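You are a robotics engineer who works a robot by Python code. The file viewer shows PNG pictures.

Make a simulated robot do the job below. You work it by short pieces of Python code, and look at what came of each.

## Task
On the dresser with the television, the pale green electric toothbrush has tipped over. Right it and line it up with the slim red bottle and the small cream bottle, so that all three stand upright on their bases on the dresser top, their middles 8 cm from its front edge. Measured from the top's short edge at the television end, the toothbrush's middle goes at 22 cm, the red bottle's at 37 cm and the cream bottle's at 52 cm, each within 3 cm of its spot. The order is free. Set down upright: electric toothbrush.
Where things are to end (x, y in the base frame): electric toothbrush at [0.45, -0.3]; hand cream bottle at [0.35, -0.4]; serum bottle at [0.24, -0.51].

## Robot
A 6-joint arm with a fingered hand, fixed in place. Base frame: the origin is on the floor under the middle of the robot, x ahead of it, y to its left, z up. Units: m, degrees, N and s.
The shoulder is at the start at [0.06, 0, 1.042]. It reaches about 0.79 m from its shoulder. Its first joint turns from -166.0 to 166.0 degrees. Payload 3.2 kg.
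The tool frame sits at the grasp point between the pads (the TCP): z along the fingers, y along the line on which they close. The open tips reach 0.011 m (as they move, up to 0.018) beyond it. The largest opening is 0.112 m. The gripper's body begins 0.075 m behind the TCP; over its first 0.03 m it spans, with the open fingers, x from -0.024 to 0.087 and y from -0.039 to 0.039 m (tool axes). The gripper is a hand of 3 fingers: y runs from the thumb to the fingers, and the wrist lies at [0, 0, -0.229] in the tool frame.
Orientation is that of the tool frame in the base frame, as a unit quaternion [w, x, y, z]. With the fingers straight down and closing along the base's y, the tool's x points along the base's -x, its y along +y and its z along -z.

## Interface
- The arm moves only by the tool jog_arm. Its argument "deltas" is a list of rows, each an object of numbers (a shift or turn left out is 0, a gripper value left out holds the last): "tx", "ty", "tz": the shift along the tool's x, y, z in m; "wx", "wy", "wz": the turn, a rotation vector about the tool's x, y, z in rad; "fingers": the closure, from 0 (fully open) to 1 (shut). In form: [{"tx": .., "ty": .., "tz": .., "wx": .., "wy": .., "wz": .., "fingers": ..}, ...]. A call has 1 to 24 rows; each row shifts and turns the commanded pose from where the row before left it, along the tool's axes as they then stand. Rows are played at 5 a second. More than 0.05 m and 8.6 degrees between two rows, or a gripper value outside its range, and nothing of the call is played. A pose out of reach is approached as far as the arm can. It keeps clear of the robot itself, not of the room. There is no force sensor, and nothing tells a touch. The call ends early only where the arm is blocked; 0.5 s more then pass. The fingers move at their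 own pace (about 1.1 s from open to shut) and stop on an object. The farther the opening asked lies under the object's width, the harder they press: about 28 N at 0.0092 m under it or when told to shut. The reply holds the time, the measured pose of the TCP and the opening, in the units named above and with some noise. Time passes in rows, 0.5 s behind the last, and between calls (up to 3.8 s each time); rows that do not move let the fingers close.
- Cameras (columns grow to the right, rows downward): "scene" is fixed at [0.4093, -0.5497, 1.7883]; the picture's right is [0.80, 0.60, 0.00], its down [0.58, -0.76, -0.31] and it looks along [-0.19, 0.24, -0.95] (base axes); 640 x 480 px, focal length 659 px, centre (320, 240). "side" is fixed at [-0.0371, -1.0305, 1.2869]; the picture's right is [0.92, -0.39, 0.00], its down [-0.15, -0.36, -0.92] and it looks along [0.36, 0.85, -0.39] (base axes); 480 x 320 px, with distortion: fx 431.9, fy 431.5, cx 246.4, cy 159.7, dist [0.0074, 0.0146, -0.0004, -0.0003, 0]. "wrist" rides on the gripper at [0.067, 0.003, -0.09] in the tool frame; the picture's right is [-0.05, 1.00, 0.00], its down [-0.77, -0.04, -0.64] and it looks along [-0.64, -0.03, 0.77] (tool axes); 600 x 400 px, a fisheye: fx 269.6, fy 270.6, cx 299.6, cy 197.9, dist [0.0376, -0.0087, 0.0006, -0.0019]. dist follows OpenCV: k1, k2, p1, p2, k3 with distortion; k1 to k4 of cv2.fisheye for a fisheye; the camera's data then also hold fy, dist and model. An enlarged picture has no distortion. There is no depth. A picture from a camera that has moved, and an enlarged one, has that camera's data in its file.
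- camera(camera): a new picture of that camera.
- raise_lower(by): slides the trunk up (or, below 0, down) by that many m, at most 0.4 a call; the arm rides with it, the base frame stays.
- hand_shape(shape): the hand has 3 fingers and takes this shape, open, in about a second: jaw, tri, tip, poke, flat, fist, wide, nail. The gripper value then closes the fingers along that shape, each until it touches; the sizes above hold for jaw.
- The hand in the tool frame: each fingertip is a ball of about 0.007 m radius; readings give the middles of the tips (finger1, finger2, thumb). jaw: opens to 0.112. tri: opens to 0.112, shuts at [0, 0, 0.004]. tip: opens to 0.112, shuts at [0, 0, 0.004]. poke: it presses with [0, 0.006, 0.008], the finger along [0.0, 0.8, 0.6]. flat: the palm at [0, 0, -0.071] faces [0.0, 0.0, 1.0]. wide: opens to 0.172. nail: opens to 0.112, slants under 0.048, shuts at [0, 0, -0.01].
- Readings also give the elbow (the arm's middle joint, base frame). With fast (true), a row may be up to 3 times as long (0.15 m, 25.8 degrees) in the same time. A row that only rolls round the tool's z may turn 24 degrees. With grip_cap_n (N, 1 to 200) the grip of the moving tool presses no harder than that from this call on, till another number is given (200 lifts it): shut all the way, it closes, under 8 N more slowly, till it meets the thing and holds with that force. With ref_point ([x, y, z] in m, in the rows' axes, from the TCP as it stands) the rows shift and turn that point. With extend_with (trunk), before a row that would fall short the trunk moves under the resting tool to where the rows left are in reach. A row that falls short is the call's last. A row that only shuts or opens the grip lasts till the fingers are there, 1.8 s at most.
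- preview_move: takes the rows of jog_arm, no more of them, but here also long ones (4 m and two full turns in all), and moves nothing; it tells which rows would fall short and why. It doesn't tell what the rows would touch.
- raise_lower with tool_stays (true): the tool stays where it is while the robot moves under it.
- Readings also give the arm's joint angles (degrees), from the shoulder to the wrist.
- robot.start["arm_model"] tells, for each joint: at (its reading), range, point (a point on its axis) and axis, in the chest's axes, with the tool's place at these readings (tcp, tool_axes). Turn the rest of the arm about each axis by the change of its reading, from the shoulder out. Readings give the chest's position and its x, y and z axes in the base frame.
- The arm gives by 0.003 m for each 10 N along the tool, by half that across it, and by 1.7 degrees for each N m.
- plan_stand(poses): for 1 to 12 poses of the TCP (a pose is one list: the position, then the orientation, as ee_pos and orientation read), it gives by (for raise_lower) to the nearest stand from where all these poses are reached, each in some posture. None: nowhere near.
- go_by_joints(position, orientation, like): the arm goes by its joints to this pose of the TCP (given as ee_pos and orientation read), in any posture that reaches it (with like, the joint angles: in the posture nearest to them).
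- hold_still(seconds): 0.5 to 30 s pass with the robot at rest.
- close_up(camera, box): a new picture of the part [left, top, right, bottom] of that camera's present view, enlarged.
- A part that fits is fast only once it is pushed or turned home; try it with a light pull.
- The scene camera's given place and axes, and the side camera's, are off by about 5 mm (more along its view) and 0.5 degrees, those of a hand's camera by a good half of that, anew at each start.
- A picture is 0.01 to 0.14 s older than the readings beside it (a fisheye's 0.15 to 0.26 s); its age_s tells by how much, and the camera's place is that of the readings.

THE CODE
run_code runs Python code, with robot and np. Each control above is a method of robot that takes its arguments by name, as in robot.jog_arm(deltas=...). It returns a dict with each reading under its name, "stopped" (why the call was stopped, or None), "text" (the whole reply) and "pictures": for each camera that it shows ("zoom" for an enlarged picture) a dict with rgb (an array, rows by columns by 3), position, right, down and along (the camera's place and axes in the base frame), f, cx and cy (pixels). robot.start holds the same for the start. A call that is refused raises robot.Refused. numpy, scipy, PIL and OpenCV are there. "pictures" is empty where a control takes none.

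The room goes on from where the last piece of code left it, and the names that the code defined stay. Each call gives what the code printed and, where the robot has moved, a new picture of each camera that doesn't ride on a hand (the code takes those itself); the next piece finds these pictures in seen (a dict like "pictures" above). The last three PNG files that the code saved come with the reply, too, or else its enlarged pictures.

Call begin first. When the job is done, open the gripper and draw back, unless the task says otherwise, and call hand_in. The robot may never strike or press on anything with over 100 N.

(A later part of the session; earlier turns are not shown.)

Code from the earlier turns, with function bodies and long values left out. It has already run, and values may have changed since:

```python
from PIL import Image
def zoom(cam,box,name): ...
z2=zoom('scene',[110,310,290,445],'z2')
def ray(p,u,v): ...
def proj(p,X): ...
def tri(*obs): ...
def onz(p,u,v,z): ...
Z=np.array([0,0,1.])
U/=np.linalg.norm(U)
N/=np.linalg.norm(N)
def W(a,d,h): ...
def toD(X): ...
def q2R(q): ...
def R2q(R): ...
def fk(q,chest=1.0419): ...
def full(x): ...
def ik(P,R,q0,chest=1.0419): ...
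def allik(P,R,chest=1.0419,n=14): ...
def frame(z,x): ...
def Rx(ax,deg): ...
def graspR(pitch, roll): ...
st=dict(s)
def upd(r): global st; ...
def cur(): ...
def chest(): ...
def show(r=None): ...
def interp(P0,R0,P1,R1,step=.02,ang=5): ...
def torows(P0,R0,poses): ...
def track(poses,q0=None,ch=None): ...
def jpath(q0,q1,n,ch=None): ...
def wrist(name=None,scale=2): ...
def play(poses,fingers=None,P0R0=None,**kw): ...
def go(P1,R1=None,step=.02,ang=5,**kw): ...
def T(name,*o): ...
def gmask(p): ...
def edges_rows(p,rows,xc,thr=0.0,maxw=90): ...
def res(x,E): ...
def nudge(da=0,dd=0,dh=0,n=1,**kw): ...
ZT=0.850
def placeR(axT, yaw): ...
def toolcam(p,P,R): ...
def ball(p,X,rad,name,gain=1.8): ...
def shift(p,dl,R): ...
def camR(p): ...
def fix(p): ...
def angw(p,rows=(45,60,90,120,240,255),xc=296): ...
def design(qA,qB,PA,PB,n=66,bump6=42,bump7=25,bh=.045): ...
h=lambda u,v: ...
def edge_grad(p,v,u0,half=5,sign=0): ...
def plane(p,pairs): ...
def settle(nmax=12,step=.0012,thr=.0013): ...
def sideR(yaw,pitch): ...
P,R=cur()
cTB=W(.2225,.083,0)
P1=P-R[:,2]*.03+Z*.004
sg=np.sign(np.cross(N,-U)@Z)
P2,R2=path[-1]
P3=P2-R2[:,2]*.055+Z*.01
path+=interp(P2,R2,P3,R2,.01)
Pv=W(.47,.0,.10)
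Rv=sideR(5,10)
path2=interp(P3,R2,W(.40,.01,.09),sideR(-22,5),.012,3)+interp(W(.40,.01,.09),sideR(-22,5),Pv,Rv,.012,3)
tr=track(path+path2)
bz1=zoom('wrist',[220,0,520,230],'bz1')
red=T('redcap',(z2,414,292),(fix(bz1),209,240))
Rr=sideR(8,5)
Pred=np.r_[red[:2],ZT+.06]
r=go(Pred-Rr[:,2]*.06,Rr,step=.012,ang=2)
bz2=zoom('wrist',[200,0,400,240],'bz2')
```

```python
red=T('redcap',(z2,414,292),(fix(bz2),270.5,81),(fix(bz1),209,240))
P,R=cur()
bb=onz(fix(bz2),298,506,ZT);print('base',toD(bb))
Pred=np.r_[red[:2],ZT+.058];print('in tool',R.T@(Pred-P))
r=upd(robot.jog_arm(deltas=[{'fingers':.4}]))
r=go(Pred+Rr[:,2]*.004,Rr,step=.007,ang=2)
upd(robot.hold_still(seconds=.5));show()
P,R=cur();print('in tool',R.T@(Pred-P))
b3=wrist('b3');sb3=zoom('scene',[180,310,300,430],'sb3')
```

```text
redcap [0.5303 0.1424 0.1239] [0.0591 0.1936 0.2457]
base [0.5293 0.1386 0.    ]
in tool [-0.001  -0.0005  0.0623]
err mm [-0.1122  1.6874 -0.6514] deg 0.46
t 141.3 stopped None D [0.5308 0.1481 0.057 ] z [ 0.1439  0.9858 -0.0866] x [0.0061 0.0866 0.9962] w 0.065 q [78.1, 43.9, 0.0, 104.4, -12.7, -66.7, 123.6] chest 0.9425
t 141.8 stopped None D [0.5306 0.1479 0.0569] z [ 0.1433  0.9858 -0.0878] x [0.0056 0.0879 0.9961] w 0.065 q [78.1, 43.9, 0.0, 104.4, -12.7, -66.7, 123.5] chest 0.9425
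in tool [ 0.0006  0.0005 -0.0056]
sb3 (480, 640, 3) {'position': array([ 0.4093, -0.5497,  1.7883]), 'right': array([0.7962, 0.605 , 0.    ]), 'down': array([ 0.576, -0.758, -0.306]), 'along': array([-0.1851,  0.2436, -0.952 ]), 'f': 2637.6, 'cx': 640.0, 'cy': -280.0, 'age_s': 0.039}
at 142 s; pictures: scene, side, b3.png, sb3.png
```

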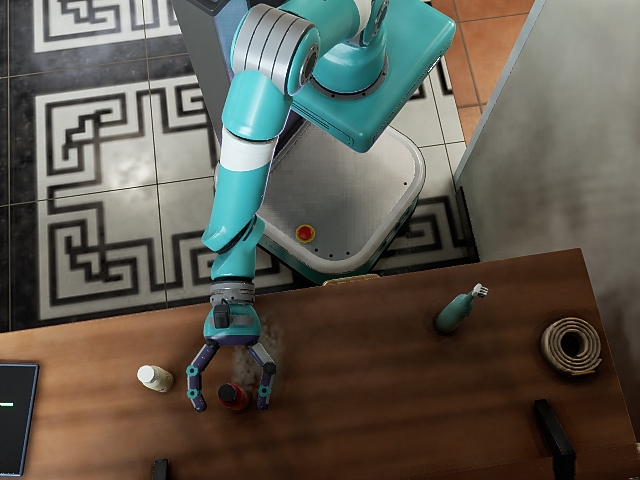

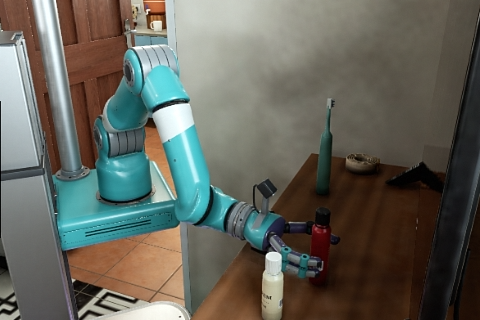

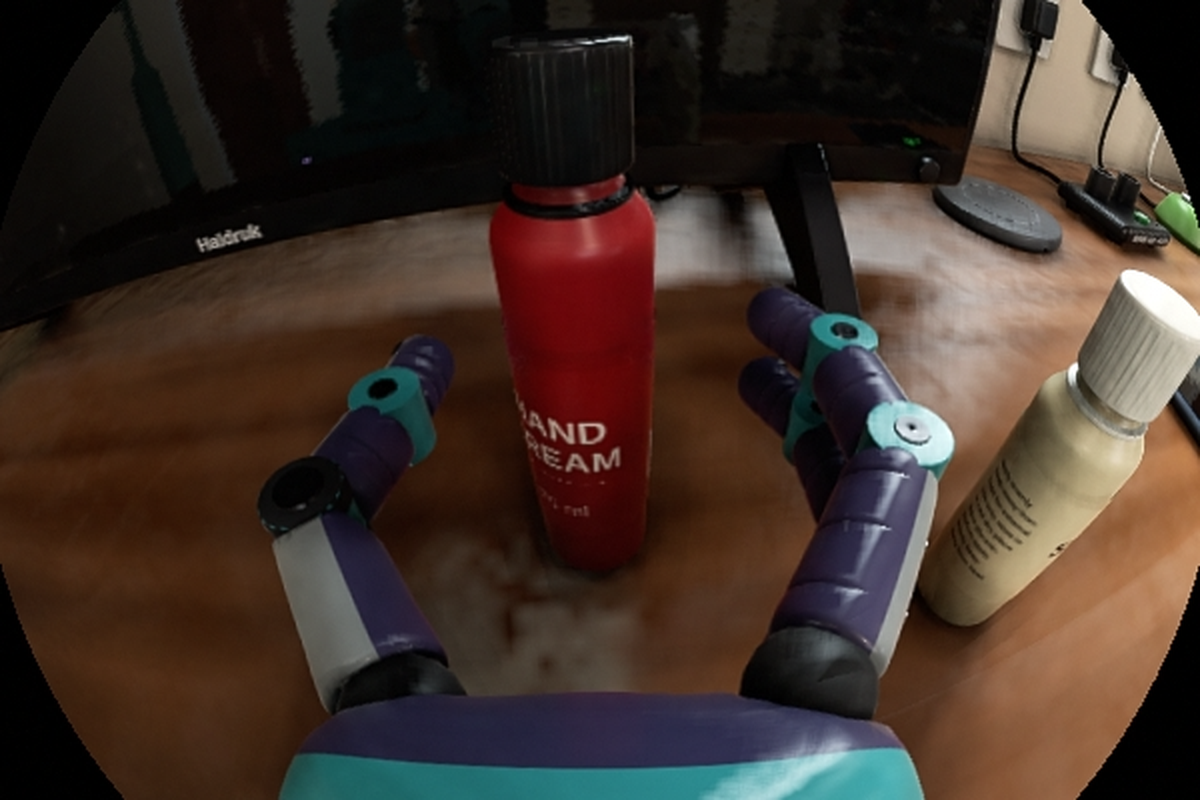

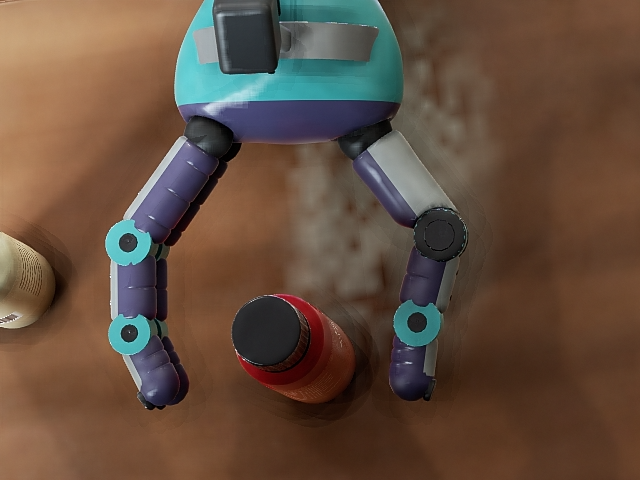

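```python
nudge(da=-.002,dd=-.0025)
r=upd(robot.jog_arm(deltas=[{'fingers':.55},{'fingers':.63},{'fingers':.68}],grip_cap_n=6));show()
r=upd(robot.jog_arm(deltas=[{'fingers':1.0},{},{}],grip_cap_n=6));show()
r=upd(robot.jog_arm(deltas=[{'fingers':1.0},{},{}],grip_cap_n=12));show();print(st['fingertips'])
upd(robot.hold_still(seconds=.5))
Pr,Rr1=cur()
b4=wrist('b4')
nudge(dh=.01,n=3);upd(robot.hold_still(seconds=2));show()
b5=wrist('b5');sb5=zoom('side',[250,190,370,300],'sb5')
```

```text
t 142.3 stopped None D [0.53   0.1454 0.0568] z [ 0.1451  0.9853 -0.0897] x [0.0066 0.0897 0.9959] w 0.065 q [78.0, 43.6, 0.0, 105.2, -12.2, -67.1, 123.3] chest 0.9425
t 144.4 stopped None D [0.5301 0.1456 0.057 ] z [ 0.1457  0.9854 -0.0885] x [0.0071 0.0884 0.9961] w 0.0345 q [78.0, 43.6, 0.0, 105.2, -12.2, -67.1, 123.3] chest 0.9425
t 146.0 stopped None D [0.53   0.1455 0.0571] z [ 0.1451  0.9853 -0.0897] x [0.0066 0.0897 0.9959] w 0.0204 q [78.0, 43.6, 0.0, 105.2, -12.2, -67.1, 123.3] chest 0.9425
t 147.1 stopped None D [0.5301 0.1456 0.057 ] z [ 0.1439  0.9858 -0.0866] x [0.0061 0.0866 0.9962] w 0.0057 q [78.0, 43.6, 0.0, 105.2, -12.2, -67.1, 123.4] chest 0.9425
[[0.0093, 0.0142, 0.0038], [-0.0099, 0.0079, 0.0042], [-0.0002, -0.007, 0.0024]]
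t 148.7 stopped None D [0.5276 0.1458 0.0673] z [ 0.142   0.9859 -0.0885] x [0.0069 0.0884 0.9961] w 0.0 q [77.9, 42.1, 0.0, 105.4, -13.0, -65.8, 123.6] chest 0.9425
t 150.7 stopped None D [0.5276 0.1458 0.0673] z [ 0.1439  0.9858 -0.0866] x [0.0061 0.0866 0.9962] w 0.0 q [77.9, 42.1, 0.0, 105.4, -13.0, -65.8, 123.6] chest 0.9425
sb5 (320, 480, 3) {'position': array([-0.0371, -1.0305,  1.2869]), 'right': array([ 0.9216, -0.3881,  0.    ]), 'down': array([-0.1509, -0.3584, -0.9213]), 'along': array([ 0.3576,  0.8491, -0.3889]), 'f': 1256.2, 'cx': 54.9, 'cy': -88.3, 'age_s': 0.046}
at 151 s; pictures: scene, side, b4.png, b5.png, sb5.png
```

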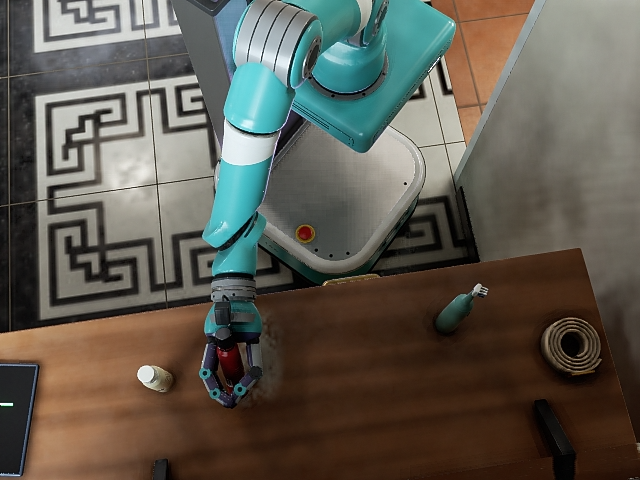

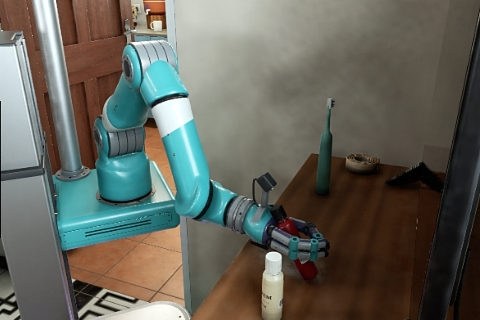

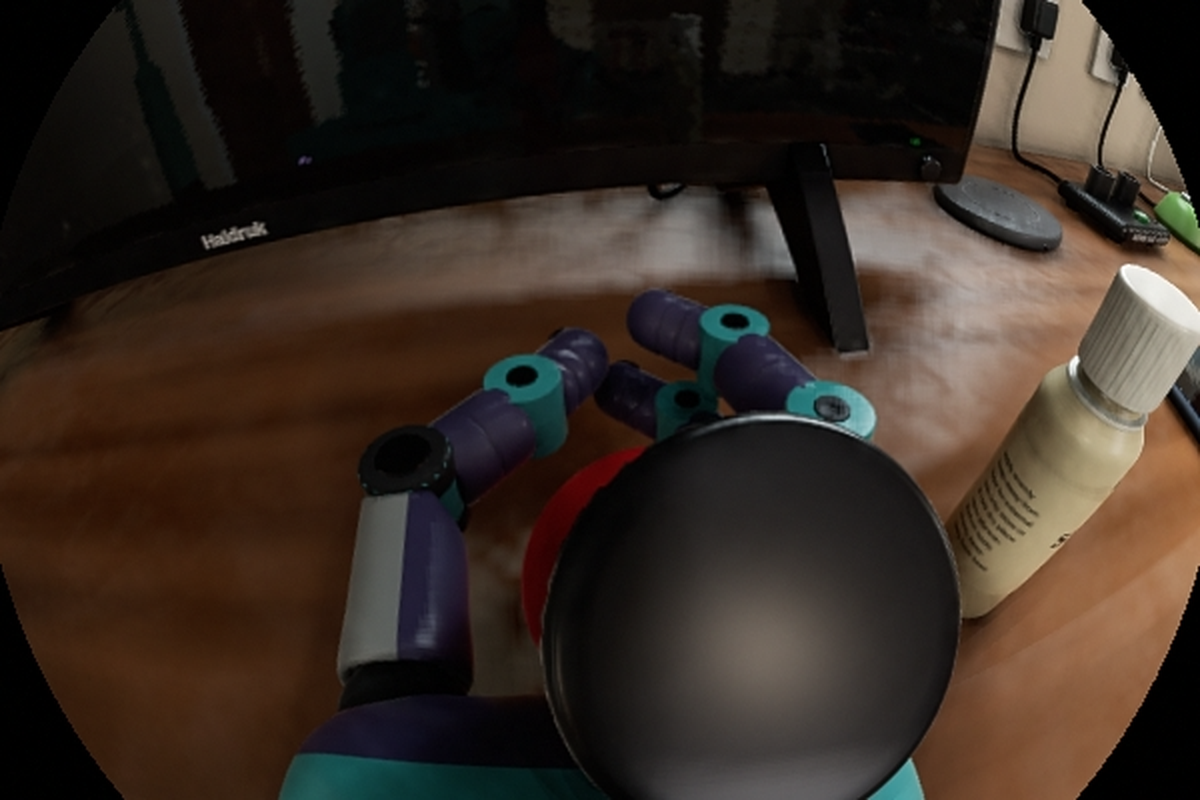

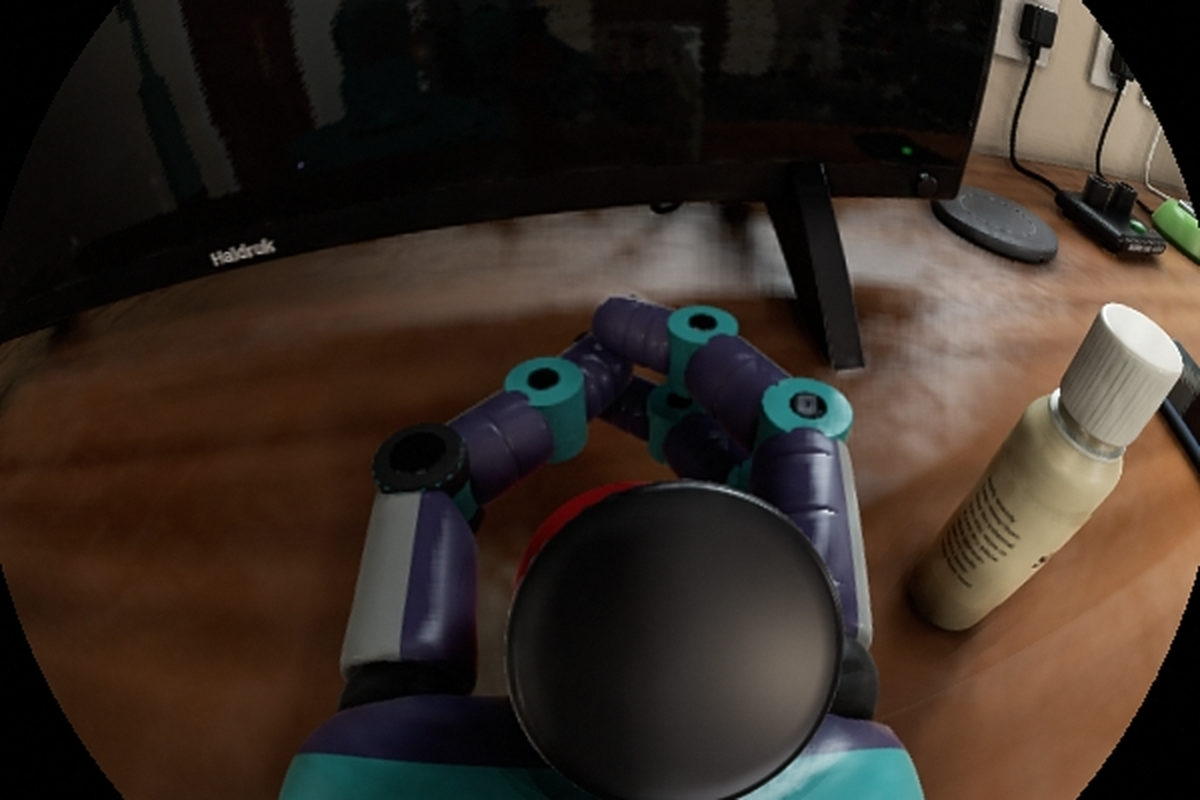

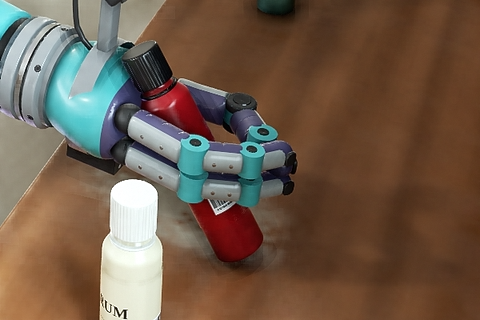

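```python
c1=zoom('side',[265,195,345,290],'c1');c2=zoom('scene',[185,305,285,415],'c2')
for nm,p in (('c1',c1),('c2',c2)):
    im=Image.fromarray(np.clip(p['rgb']*1.3,0,255).astype('uint8'));im.resize((im.width*2,im.height*2),Image.LANCZOS).save(nm+'.png')
show()
```

```text
c1 (320, 480, 3) {'position': array([-0.0371, -1.0305,  1.2869]), 'right': array([ 0.9216, -0.3881,  0.    ]), 'down': array([-0.1509, -0.3584, -0.9213]), 'along': array([ 0.3576,  0.8491, -0.3889]), 'f': 1453.8, 'cx': 42.6, 'cy': -119.0, 'age_s': 0.046}
c2 (480, 640, 3) {'position': array([ 0.4093, -0.5497,  1.7883]), 'right': array([0.7962, 0.605 , 0.    ]), 'down': array([ 0.576, -0.758, -0.306]), 'along': array([-0.1851,  0.2436, -0.952 ]), 'f': 2877.4, 'cx': 690.9, 'cy': -283.6, 'age_s': 0.031}
t 150.7 stopped None D [0.5276 0.1458 0.0673] z [ 0.1439  0.9858 -0.0866] x [0.0061 0.0866 0.9962] w 0.0 q [77.9, 42.1, 0.0, 105.4, -13.0, -65.8, 123.6] chest 0.9425
at 151 s; pictures: c1.png, c2.png
```

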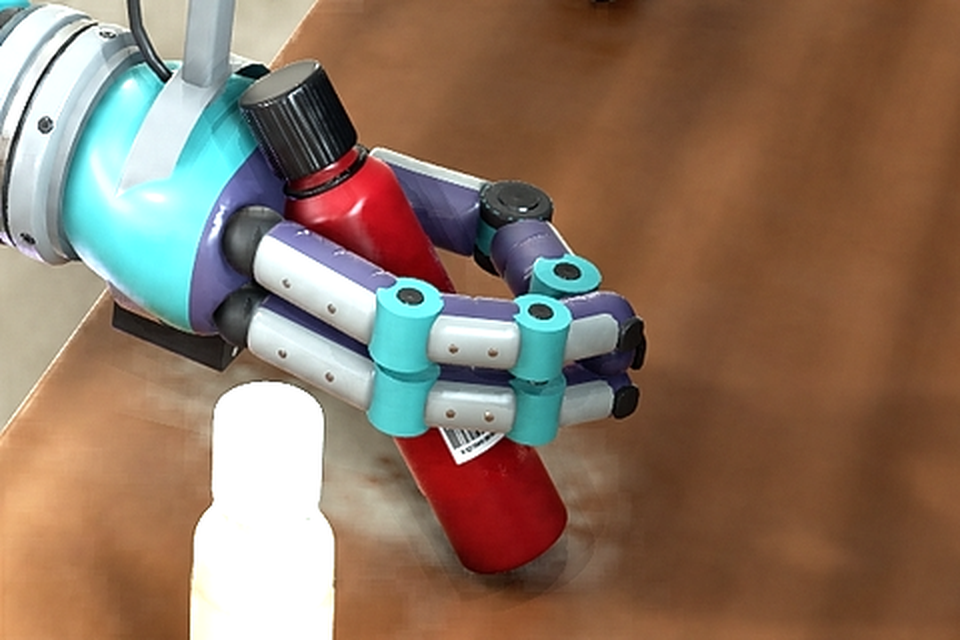

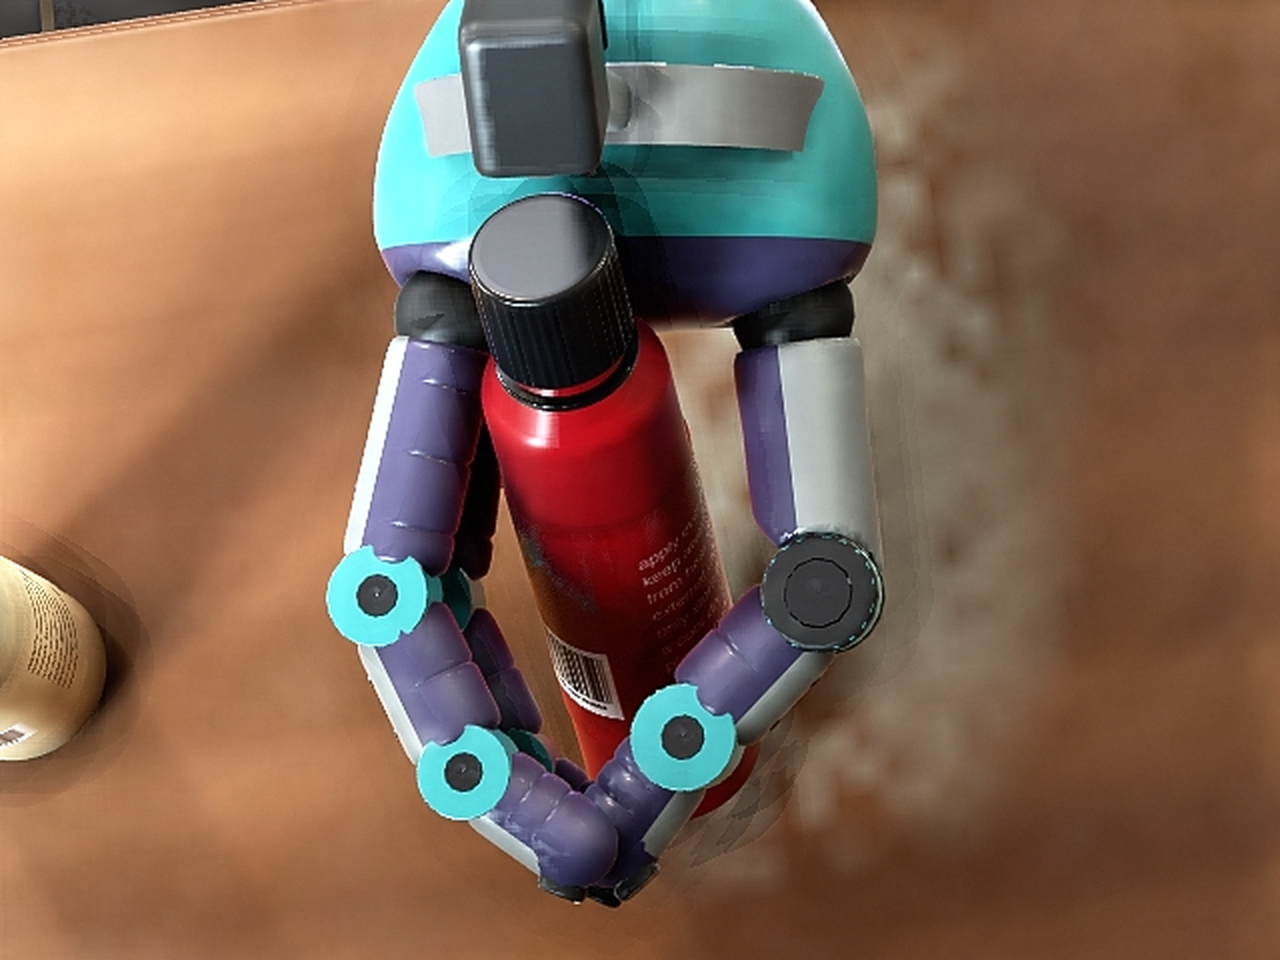

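```python
P,R=cur()
ct=T('cap',(c1,*h(279,85)),(c2,*h(541,247)))
cb=T('base',(c1,*h(514,545)),(c2,*h(678,768)))
v=(ct-cb);print(np.linalg.norm(v));v/=np.linalg.norm(v)
print('lean',np.degrees(np.arccos(v[2])),'dir',np.degrees(np.arctan2(-v@U,-v@N)),'in tool',R.T@(ct-P),R.T@(cb-P),R.T@v)
T('ref: tip1',(c1,*h(618,322)),(c2,*h(585,840)));print(toD(P+R@np.array(st['fingertips'][0])),st['fingertips'])
```

```text
cap [0.5273 0.0701 0.112 ] [1.5635 1.5635]
base [0.528  0.1332 0.0015] [0.3045 0.3045]
0.1272328439456108
lean 29.719006432204868 dir 0.6386247192013501 in tool [ 0.038   0.0109 -0.0786] [-0.0666  0.0018 -0.0067] [ 0.8222  0.0715 -0.5647]
ref: tip1 [0.5348 0.1513 0.0729] [2.4708 2.4708]
[0.5337 0.1482 0.0769] [[0.0098, 0.0057, 0.0024], [-0.0103, 0.0029, 0.0034], [-0.0004, 0.0014, 0.0009]]
at 151 s; pictures: none, as the robot has not moved
```

```python
def arc(t0,t1,n):
    P,R=cur();out=[]
    for t in np.radians(np.linspace(t0,t1,n+1)[1:]):
        out.append((P+N*.09*(np.sin(np.radians(t0))-np.sin(t))+Z*.09*(np.cos(t)-np.cos(np.radians(t0))),R))
    return out
r=play(arc(30,20,12));upd(robot.hold_still(seconds=.5))
c1=zoom('side',[265,195,345,290],'c1');c2=zoom('scene',[185,305,285,415],'c2')
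```

```text
err mm [ 1.3127 -0.7997 -0.33  ] deg 0.16
t 153.5 stopped None D [0.5289 0.1593 0.0736] z [ 0.142   0.9859 -0.0885] x [0.0069 0.0884 0.9961] w 0.0 q [76.9, 42.6, 0.0, 101.9, -14.1, -62.3, 123.9] chest 0.9425
c1 (320, 480, 3) {'position': array([-0.0371, -1.0305,  1.2869]), 'right': array([ 0.9216, -0.3881,  0.    ]), 'down': array([-0.1509, -0.3584, -0.9213]), 'along': array([ 0.3576,  0.8491, -0.3889]), 'f': 1453.8, 'cx': 42.6, 'cy': -119.0, 'age_s': 0.026}
c2 (480, 640, 3) {'position': array([ 0.4093, -0.5497,  1.7883]), 'right': array([0.7962, 0.605 , 0.    ]), 'down': array([ 0.576, -0.758, -0.306]), 'along': array([-0.1851,  0.2436, -0.952 ]), 'f': 2877.4, 'cx': 690.9, 'cy': -283.6, 'age_s': 0.045}
at 154 s; pictures: scene, side, c1.png, c2.png
```

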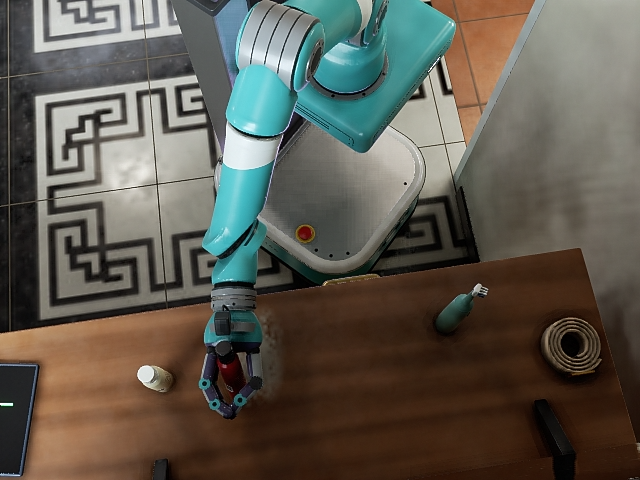

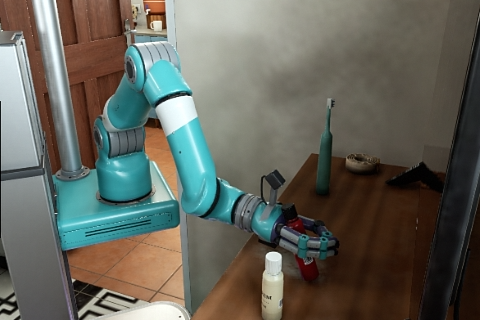

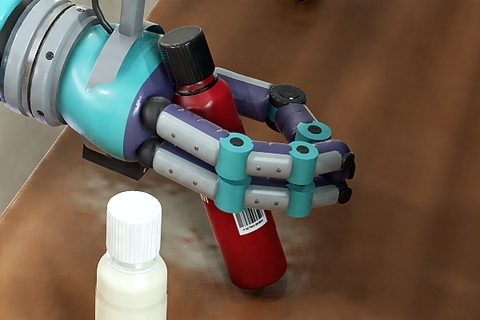

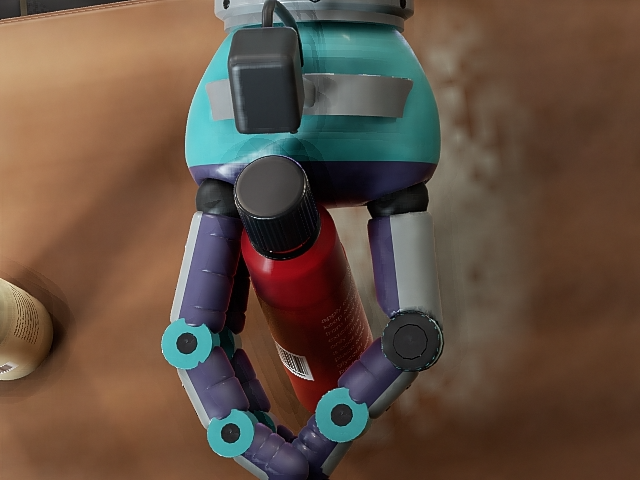

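```python
r=play(arc(21,10,16));upd(robot.hold_still(seconds=2))
c1=zoom('side',[265,195,345,290],'c1');c2=zoom('scene',[185,325,285,435],'c2')
```

```text
err mm [ 0.8589 -0.1593 -0.8105] deg 0.16
t 157.5 stopped None D [0.5299 0.1757 0.0774] z [ 0.1439  0.9858 -0.0866] x [0.0061 0.0866 0.9962] w 0.0 q [75.8, 43.9, 0.0, 97.7, -15.0, -58.9, 124.0] chest 0.9425
c1 (320, 480, 3) {'position': array([-0.0371, -1.0305,  1.2869]), 'right': array([ 0.9216, -0.3881,  0.    ]), 'down': array([-0.1509, -0.3584, -0.9213]), 'along': array([ 0.3576,  0.8491, -0.3889]), 'f': 1453.8, 'cx': 42.6, 'cy': -119.0, 'age_s': 0.022}
c2 (480, 640, 3) {'position': array([ 0.4093, -0.5497,  1.7883]), 'right': array([0.7962, 0.605 , 0.    ]), 'down': array([ 0.576, -0.758, -0.306]), 'along': array([-0.1851,  0.2436, -0.952 ]), 'f': 2877.4, 'cx': 690.9, 'cy': -370.9, 'age_s': 0.041}
at 160 s; pictures: scene, side, c1.png, c2.png
```

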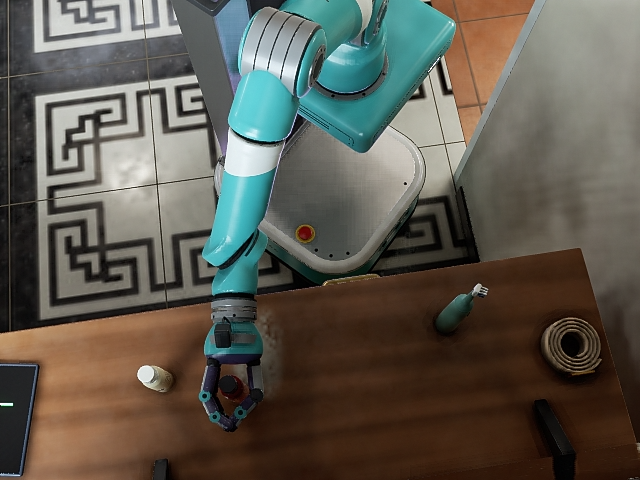

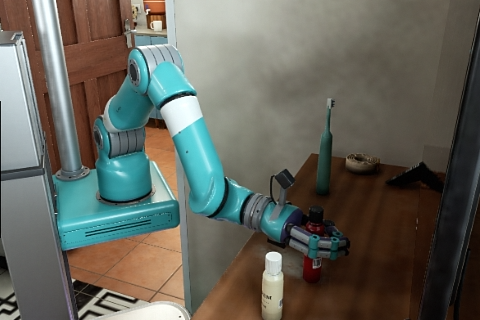

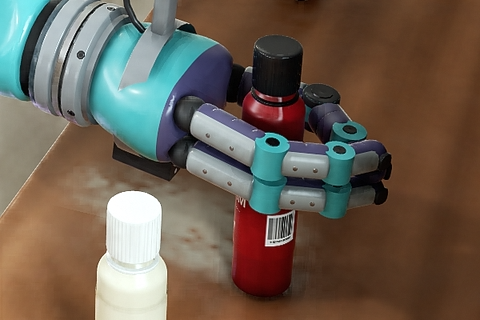

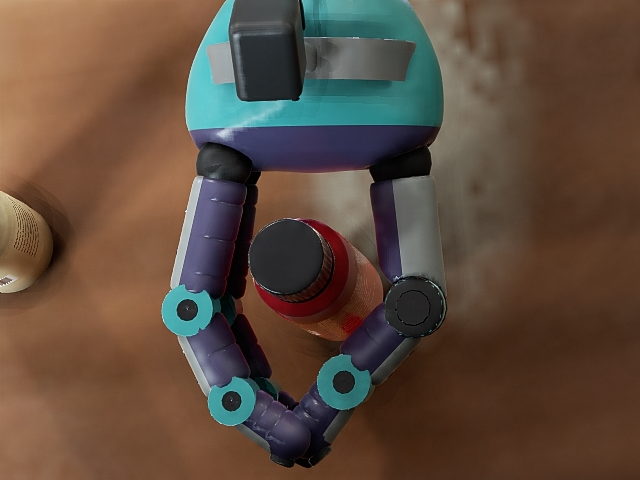

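```python
red=onz(c2,286,255,ZT+.124);print(toD(red))
r=upd(robot.jog_arm(deltas=[{'fingers':f} for f in (.9,.8,.7,.6,.5)],grip_cap_n=8));show()
Rr=sideR(8,1.5)
Pred=np.r_[red[:2],ZT+.06]-N*.003-U*.001
r=go(Pred+Rr[:,2]*.0005,Rr,step=.005,ang=1)
upd(robot.hold_still(seconds=.5));show();print(st['fingertips'])
c2=zoom('scene',[190,350,280,420],'c2')
Image.fromarray(np.clip(c2['rgb']*1.3,0,255).astype('uint8')).resize((1280,960),Image.LANCZOS).save('c2.png')
b6=wrist('b6')
```

```text
[0.5282 0.1324 0.124 ]
t 162.8 stopped None D [0.5299 0.1756 0.0773] z [ 0.1414  0.9862 -0.0867] x [0.006  0.0867 0.9962] w 0.0552 q [75.8, 43.9, 0.0, 97.7, -14.9, -59.0, 124.0] chest 0.9425
err mm [-0.4679 -0.8319  1.6131] deg 0.57
t 165.1 stopped None D [0.5268 0.129  0.0616] z [ 0.1403  0.9895 -0.0361] x [0.0047 0.0358 0.9993] w 0.0554 q [79.2, 43.2, 0.0, 109.1, -9.4, -74.7, 124.5] chest 0.9425
t 165.6 stopped None D [0.5265 0.1294 0.0617] z [ 0.1403  0.9895 -0.0361] x [0.0047 0.0358 0.9993] w 0.0554 q [79.1, 43.2, 0.0, 109.0, -9.4, -74.7, 124.5] chest 0.9425
[[0.0101, 0.0344, 0.0038], [-0.0098, 0.0342, 0.0047], [0.0001, -0.0344, 0.0039]]
c2 (480, 640, 3) {'position': array([ 0.4093, -0.5497,  1.7883]), 'right': array([0.7962, 0.605 , 0.    ]), 'down': array([ 0.576, -0.758, -0.306]), 'along': array([-0.1851,  0.2436, -0.952 ]), 'f': 4521.6, 'cx': 902.9, 'cy': -754.3, 'age_s': 0.042}
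at 166 s; pictures: scene, side, c2.png, b6.png
```

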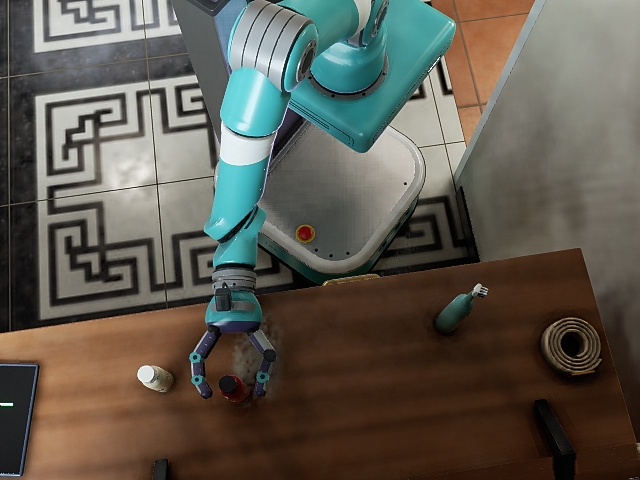

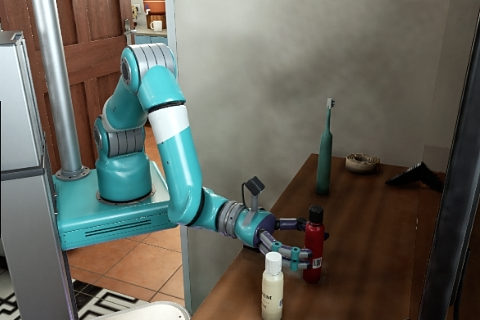

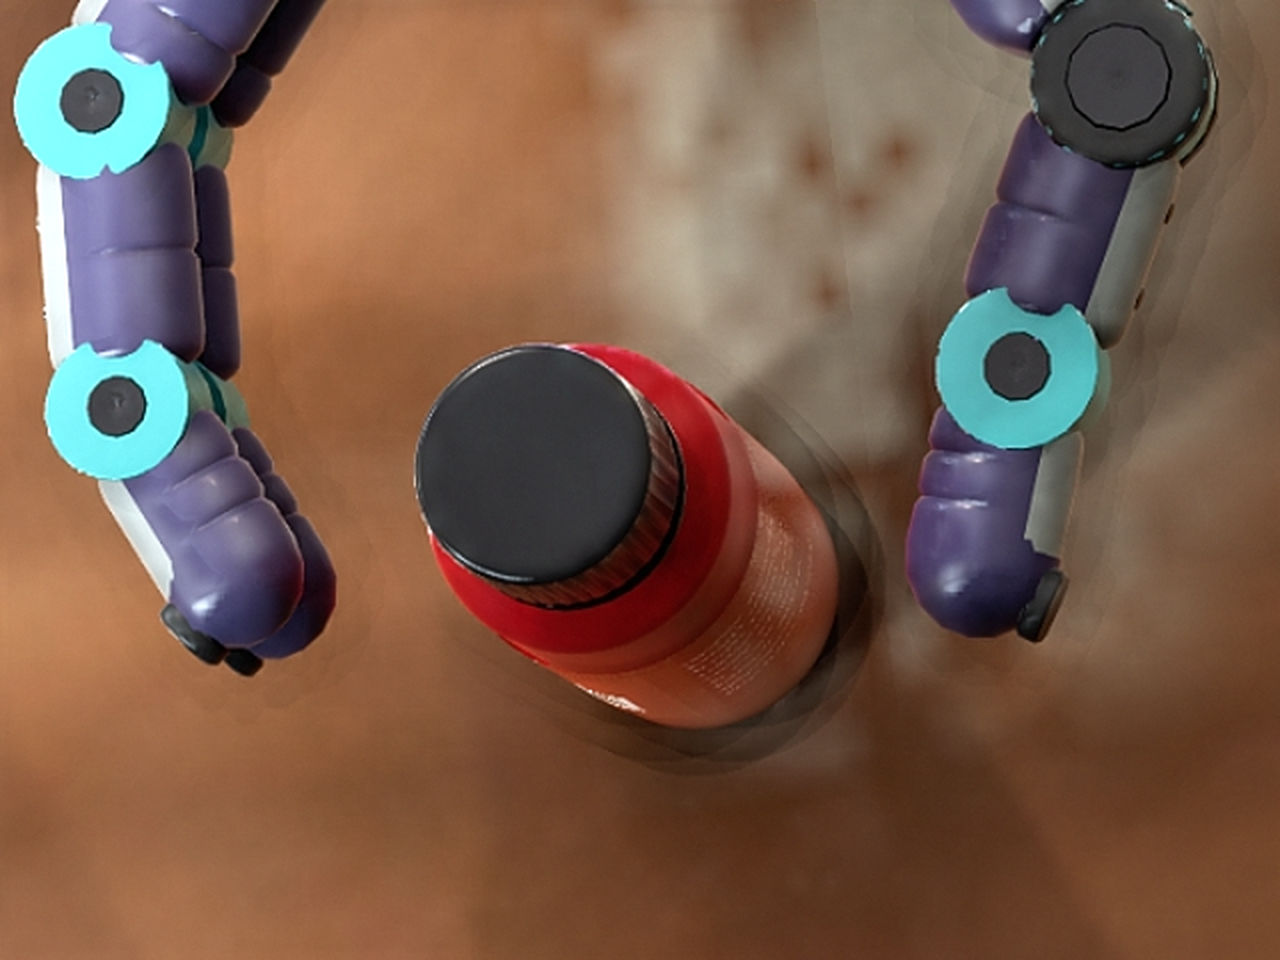

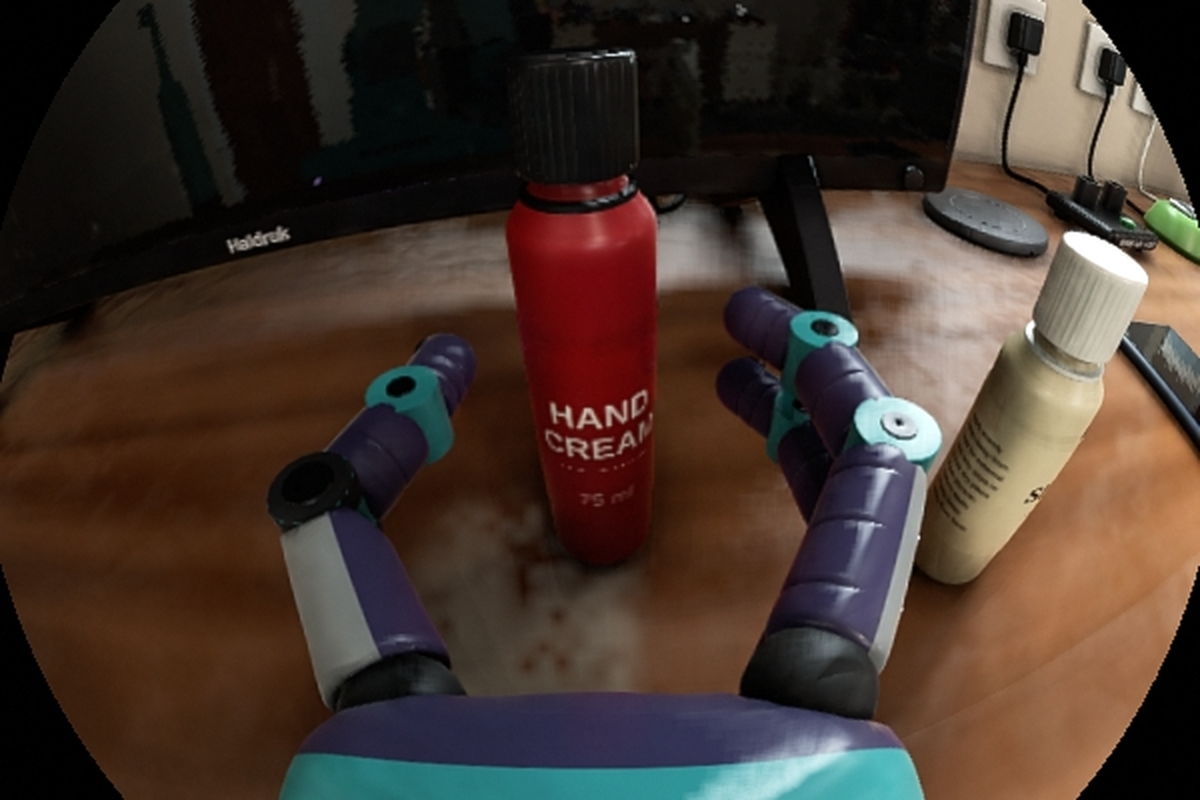

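```python
r=upd(robot.jog_arm(deltas=[{'fingers':f} for f in (.58,.65,.70)],grip_cap_n=8));show()
r=upd(robot.jog_arm(deltas=[{'fingers':f} for f in (.74,.78,.815)]+[{}],grip_cap_n=8));show();print(st['fingertips'])
for i in range(2):
    upd(robot.hold_still(seconds=1.5));print(st['gripper_width'],st['fingertips'])
Pr,Rr1=cur()
c2=zoom('scene',[190,350,280,420],'c2')
b7=wrist('b7')
```

```text
t 167.5 stopped None D [0.5265 0.1294 0.0617] z [ 0.1403  0.9895 -0.0361] x [0.0047 0.0358 0.9993] w 0.0342 q [79.1, 43.2, 0.0, 109.0, -9.4, -74.7, 124.5] chest 0.9425
t 169.0 stopped None D [0.5265 0.1294 0.0618] z [ 0.1403  0.9895 -0.0361] x [0.0047 0.0358 0.9993] w 0.0252 q [79.1, 43.2, 0.0, 109.0, -9.4, -74.7, 124.5] chest 0.9425
[[0.01, 0.0177, 0.0042], [-0.0106, 0.0177, 0.0046], [-0.0003, -0.0193, 0.0027]]
0.025 [[0.01, 0.0177, 0.0042], [-0.0106, 0.0177, 0.0046], [-0.0003, -0.0193, 0.0027]]
0.025 [[0.01, 0.0177, 0.0042], [-0.0106, 0.0177, 0.0046], [-0.0003, -0.0193, 0.0027]]
c2 (480, 640, 3) {'position': array([ 0.4093, -0.5497,  1.7883]), 'right': array([0.7962, 0.605 , 0.    ]), 'down': array([ 0.576, -0.758, -0.306]), 'along': array([-0.1851,  0.2436, -0.952 ]), 'f': 4521.6, 'cx': 902.9, 'cy': -754.3, 'age_s': 0.018}
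at 172 s; pictures: scene, side, c2.png, b7.png
```

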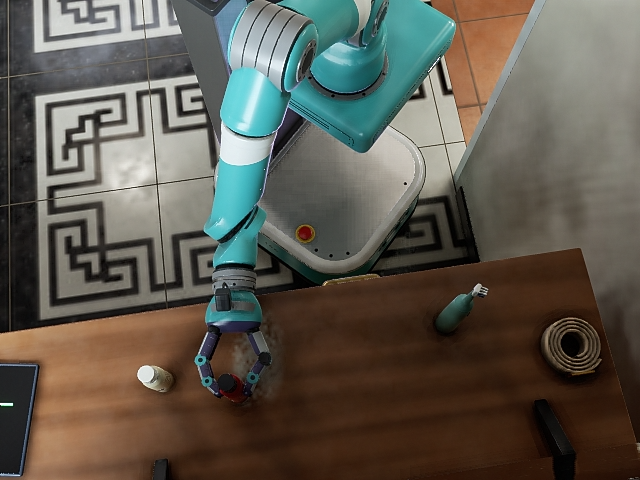

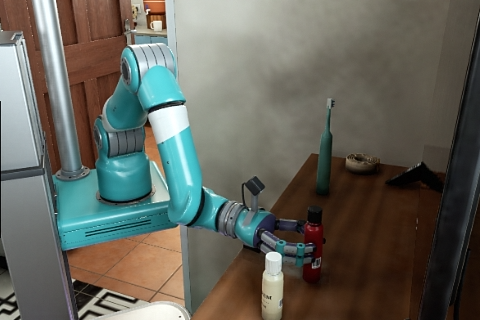

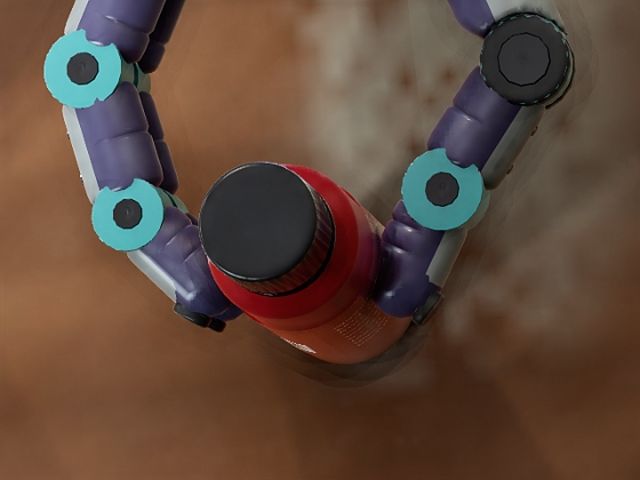

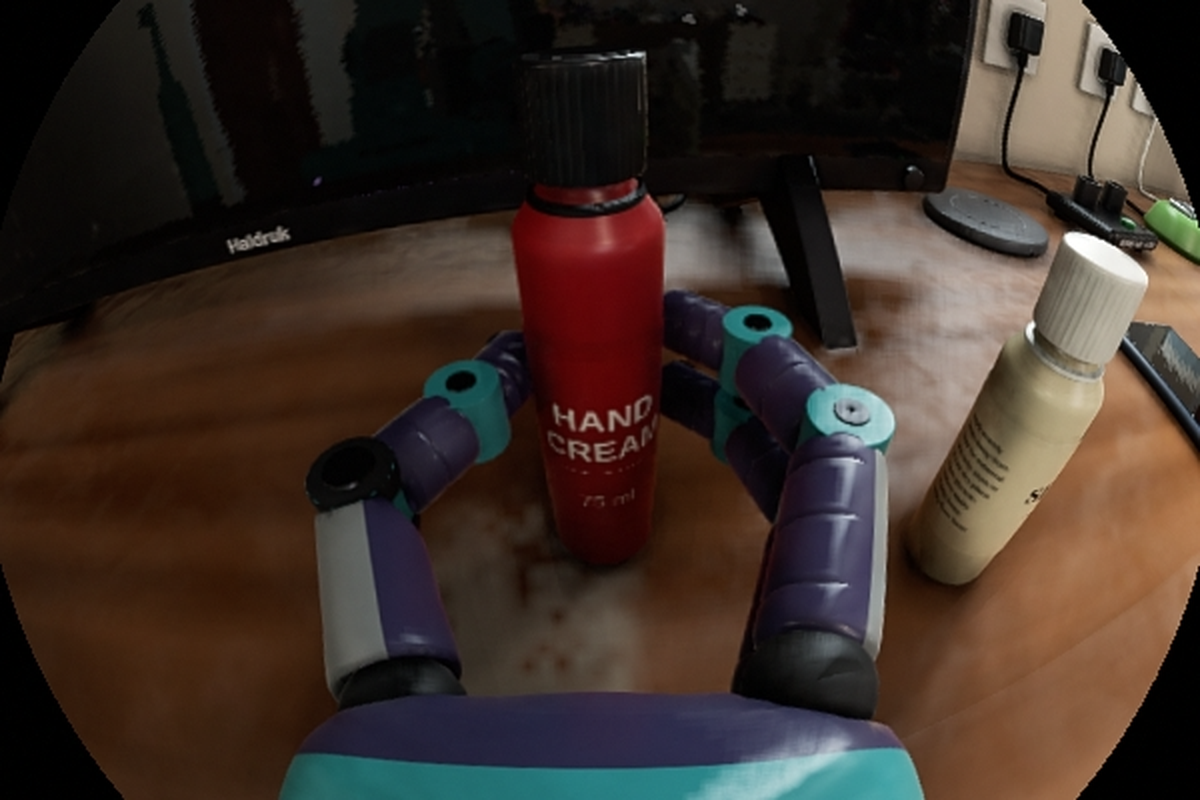

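```python
def dimg(a,b,box):
    l,t,r_,bt=box
    A=a['rgb'][t:bt,l:r_].astype(float);B=b['rgb'][t:bt,l:r_].astype(float)
    return A,B
def redshape(p):
    a=p['rgb'].astype(float);m=(a[...,0]>2.6*a[...,1]+8)&(a[...,0]>2.0*a[...,2]);m[:,:240]=0;m[:,350:]=0
    out=[]
    for v in (125,150,260):
        u=np.where(m[v])[0];out.append((int(u.min()),int(u.max())) if len(u) else None)
    col=np.where(m[:,300])[0];return out,int(col.min()),int(col.max())
print(redshape(b7))
nudge(dh=.008,n=4)
for i in range(3):
    upd(robot.hold_still(seconds=1.5));b8=wrist('b8');print(st['gripper_width'],redshape(b8))
c1=zoom('side',[265,195,345,290],'c1')
```

```text
([(257, 330), (261, 331), (279, 325)], 107, 281)
t 173.2 stopped None D [0.5267 0.1307 0.0687] z [ 0.1372  0.9899 -0.0348] x [0.0051 0.0344 0.9994] w 0.025 q [79.0, 42.0, 0.0, 109.2, -9.9, -73.6, 124.7] chest 0.9425
0.025 ([(257, 330), (261, 330), (280, 324)], 94, 281)
0.025 ([(257, 330), (261, 330), (280, 324)], 94, 281)
0.0252 ([(258, 331), (262, 332), (279, 324)], 127, 282)
c1 (320, 480, 3) {'position': array([-0.0371, -1.0305,  1.2869]), 'right': array([ 0.9216, -0.3881,  0.    ]), 'down': array([-0.1509, -0.3584, -0.9213]), 'along': array([ 0.3576,  0.8491, -0.3889]), 'f': 1453.8, 'cx': 42.6, 'cy': -119.0, 'age_s': 0.046}
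at 178 s; pictures: scene, side, b8.png, c1.png
```

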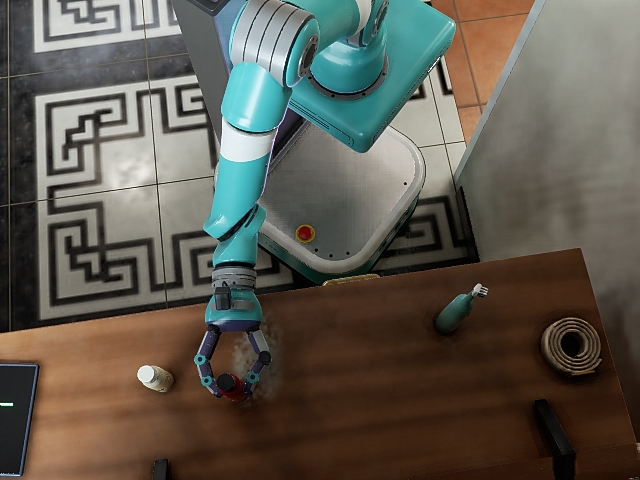

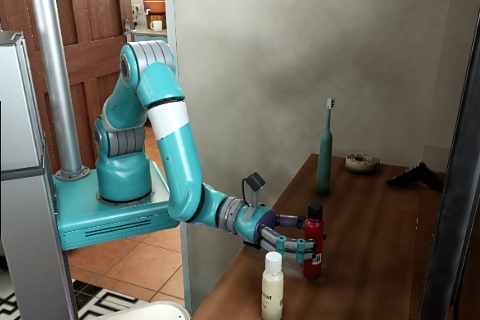

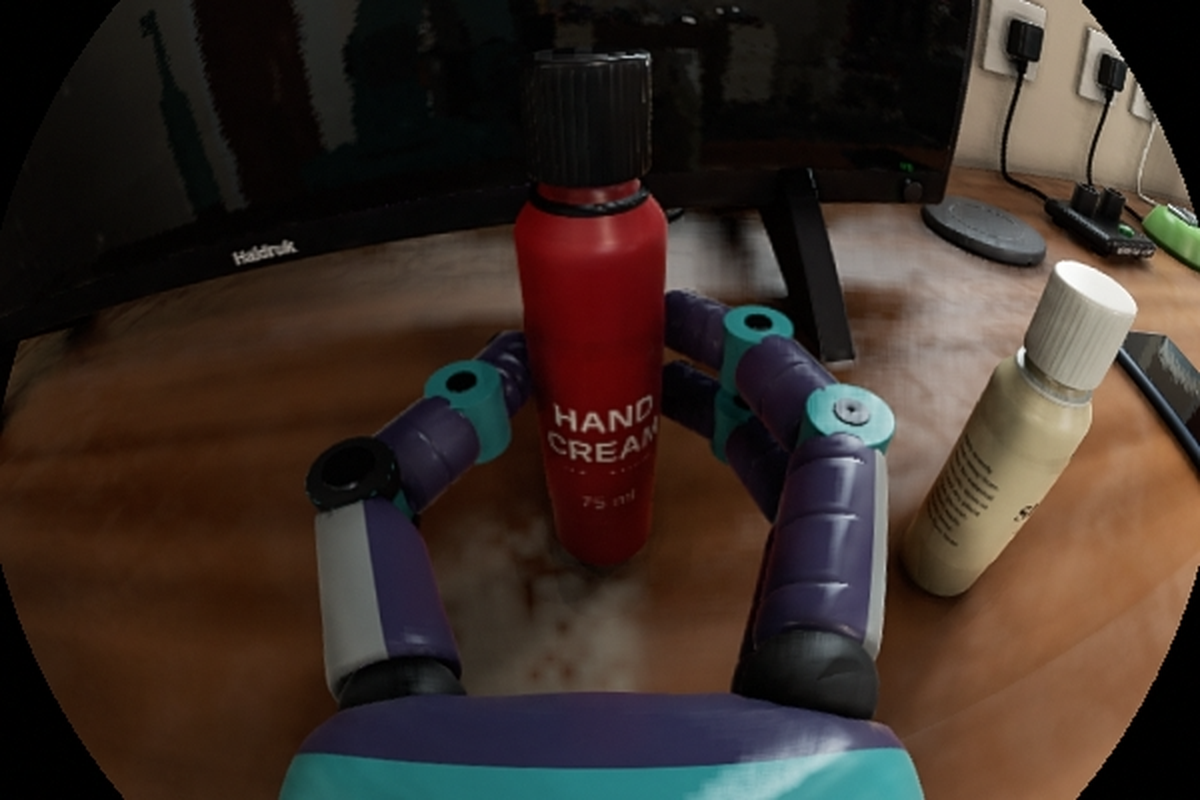

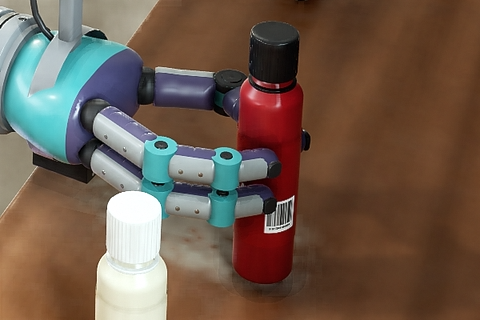

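```python
axw=Z+U*np.radians(1.3)+N*np.radians(-.9);axw/=np.linalg.norm(axw)
axR=Rr1.T@axw;baseR=np.array([0,0,-.001])-axR*.0617
RED=np.array([0.3465,-0.4030,ZT]);print(toD(RED))
Rq=placeR(axR,-12)
P,R=cur()
P1=P+Z*.005
path=interp(P,R,P1,R,.003)+interp(P1,R,RED+Z*.012-Rq@baseR,Rq,.008,1.2)
print([ (q.round(),round(e,4)) for q,e in track(path)[::6]],len(path))
r=play(path);upd(robot.hold_still(seconds=.5));show()
P,R=cur();print('base',toD(P+R@baseR),'lean',np.degrees([(R@axR)@U,(R@axR)@N]))
b9=wrist('b9');print(redshape(b9))
c1=zoom('side',[240,150,350,250],'c1');c2=zoom('scene',[290,290,390,365],'c2')
```

```text
[0.3674 0.0799 0.    ]
[(array([ 79.,  42.,   0., 109., -10., -73., 125.]), np.float64(0.0)), (array([ 78.,  39.,   0., 115., -12., -77., 126.]), np.float64(0.0)), (array([ 76.,  36.,   0., 122., -13., -82., 126.]), np.float64(0.0)), (array([ 73.,  34.,   0., 127., -15., -86., 126.]), np.float64(0.0))] 23
err mm [ 0.0548 -1.8235  2.0484] deg 0.58
t 182.7 stopped None D [0.3672 0.0791 0.0757] z [-0.2047  0.9781 -0.039 ] x [-0.0306  0.0334  0.999 ] w 0.0252 q [71.9, 32.4, 0.0, 130.6, -15.1, -89.1, 126.1] chest 0.9425
t 183.2 stopped None D [0.3672 0.079  0.0756] z [-0.2077  0.9775 -0.0376] x [-0.03    0.0321  0.999 ] w 0.0252 q [71.9, 32.5, 0.0, 130.6, -15.1, -89.2, 126.1] chest 0.9425
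base [0.3671 0.0786 0.0139] lean [ 0.2631 -0.5755]
([(259, 332), (261, 333), (276, 325)], 101, 299)
c1 (320, 480, 3) {'position': array([-0.0371, -1.0305,  1.2869]), 'right': array([ 0.9216, -0.3881,  0.    ]), 'down': array([-0.1509, -0.3584, -0.9213]), 'along': array([ 0.3576,  0.8491, -0.3889]), 'f': 1380.2, 'cx': 84.6, 'cy': 31.0, 'age_s': 0.045}
c2 (480, 640, 3) {'position': array([ 0.4093, -0.5497,  1.7883]), 'right': array([0.7962, 0.605 , 0.    ]), 'down': array([ 0.576, -0.758, -0.306]), 'along': array([-0.1851,  0.2436, -0.952 ]), 'f': 4220.1, 'cx': 192.0, 'cy': -320.0, 'age_s': 0.03}
at 183 s; pictures: scene, side, b9.png, c1.png, c2.png
```

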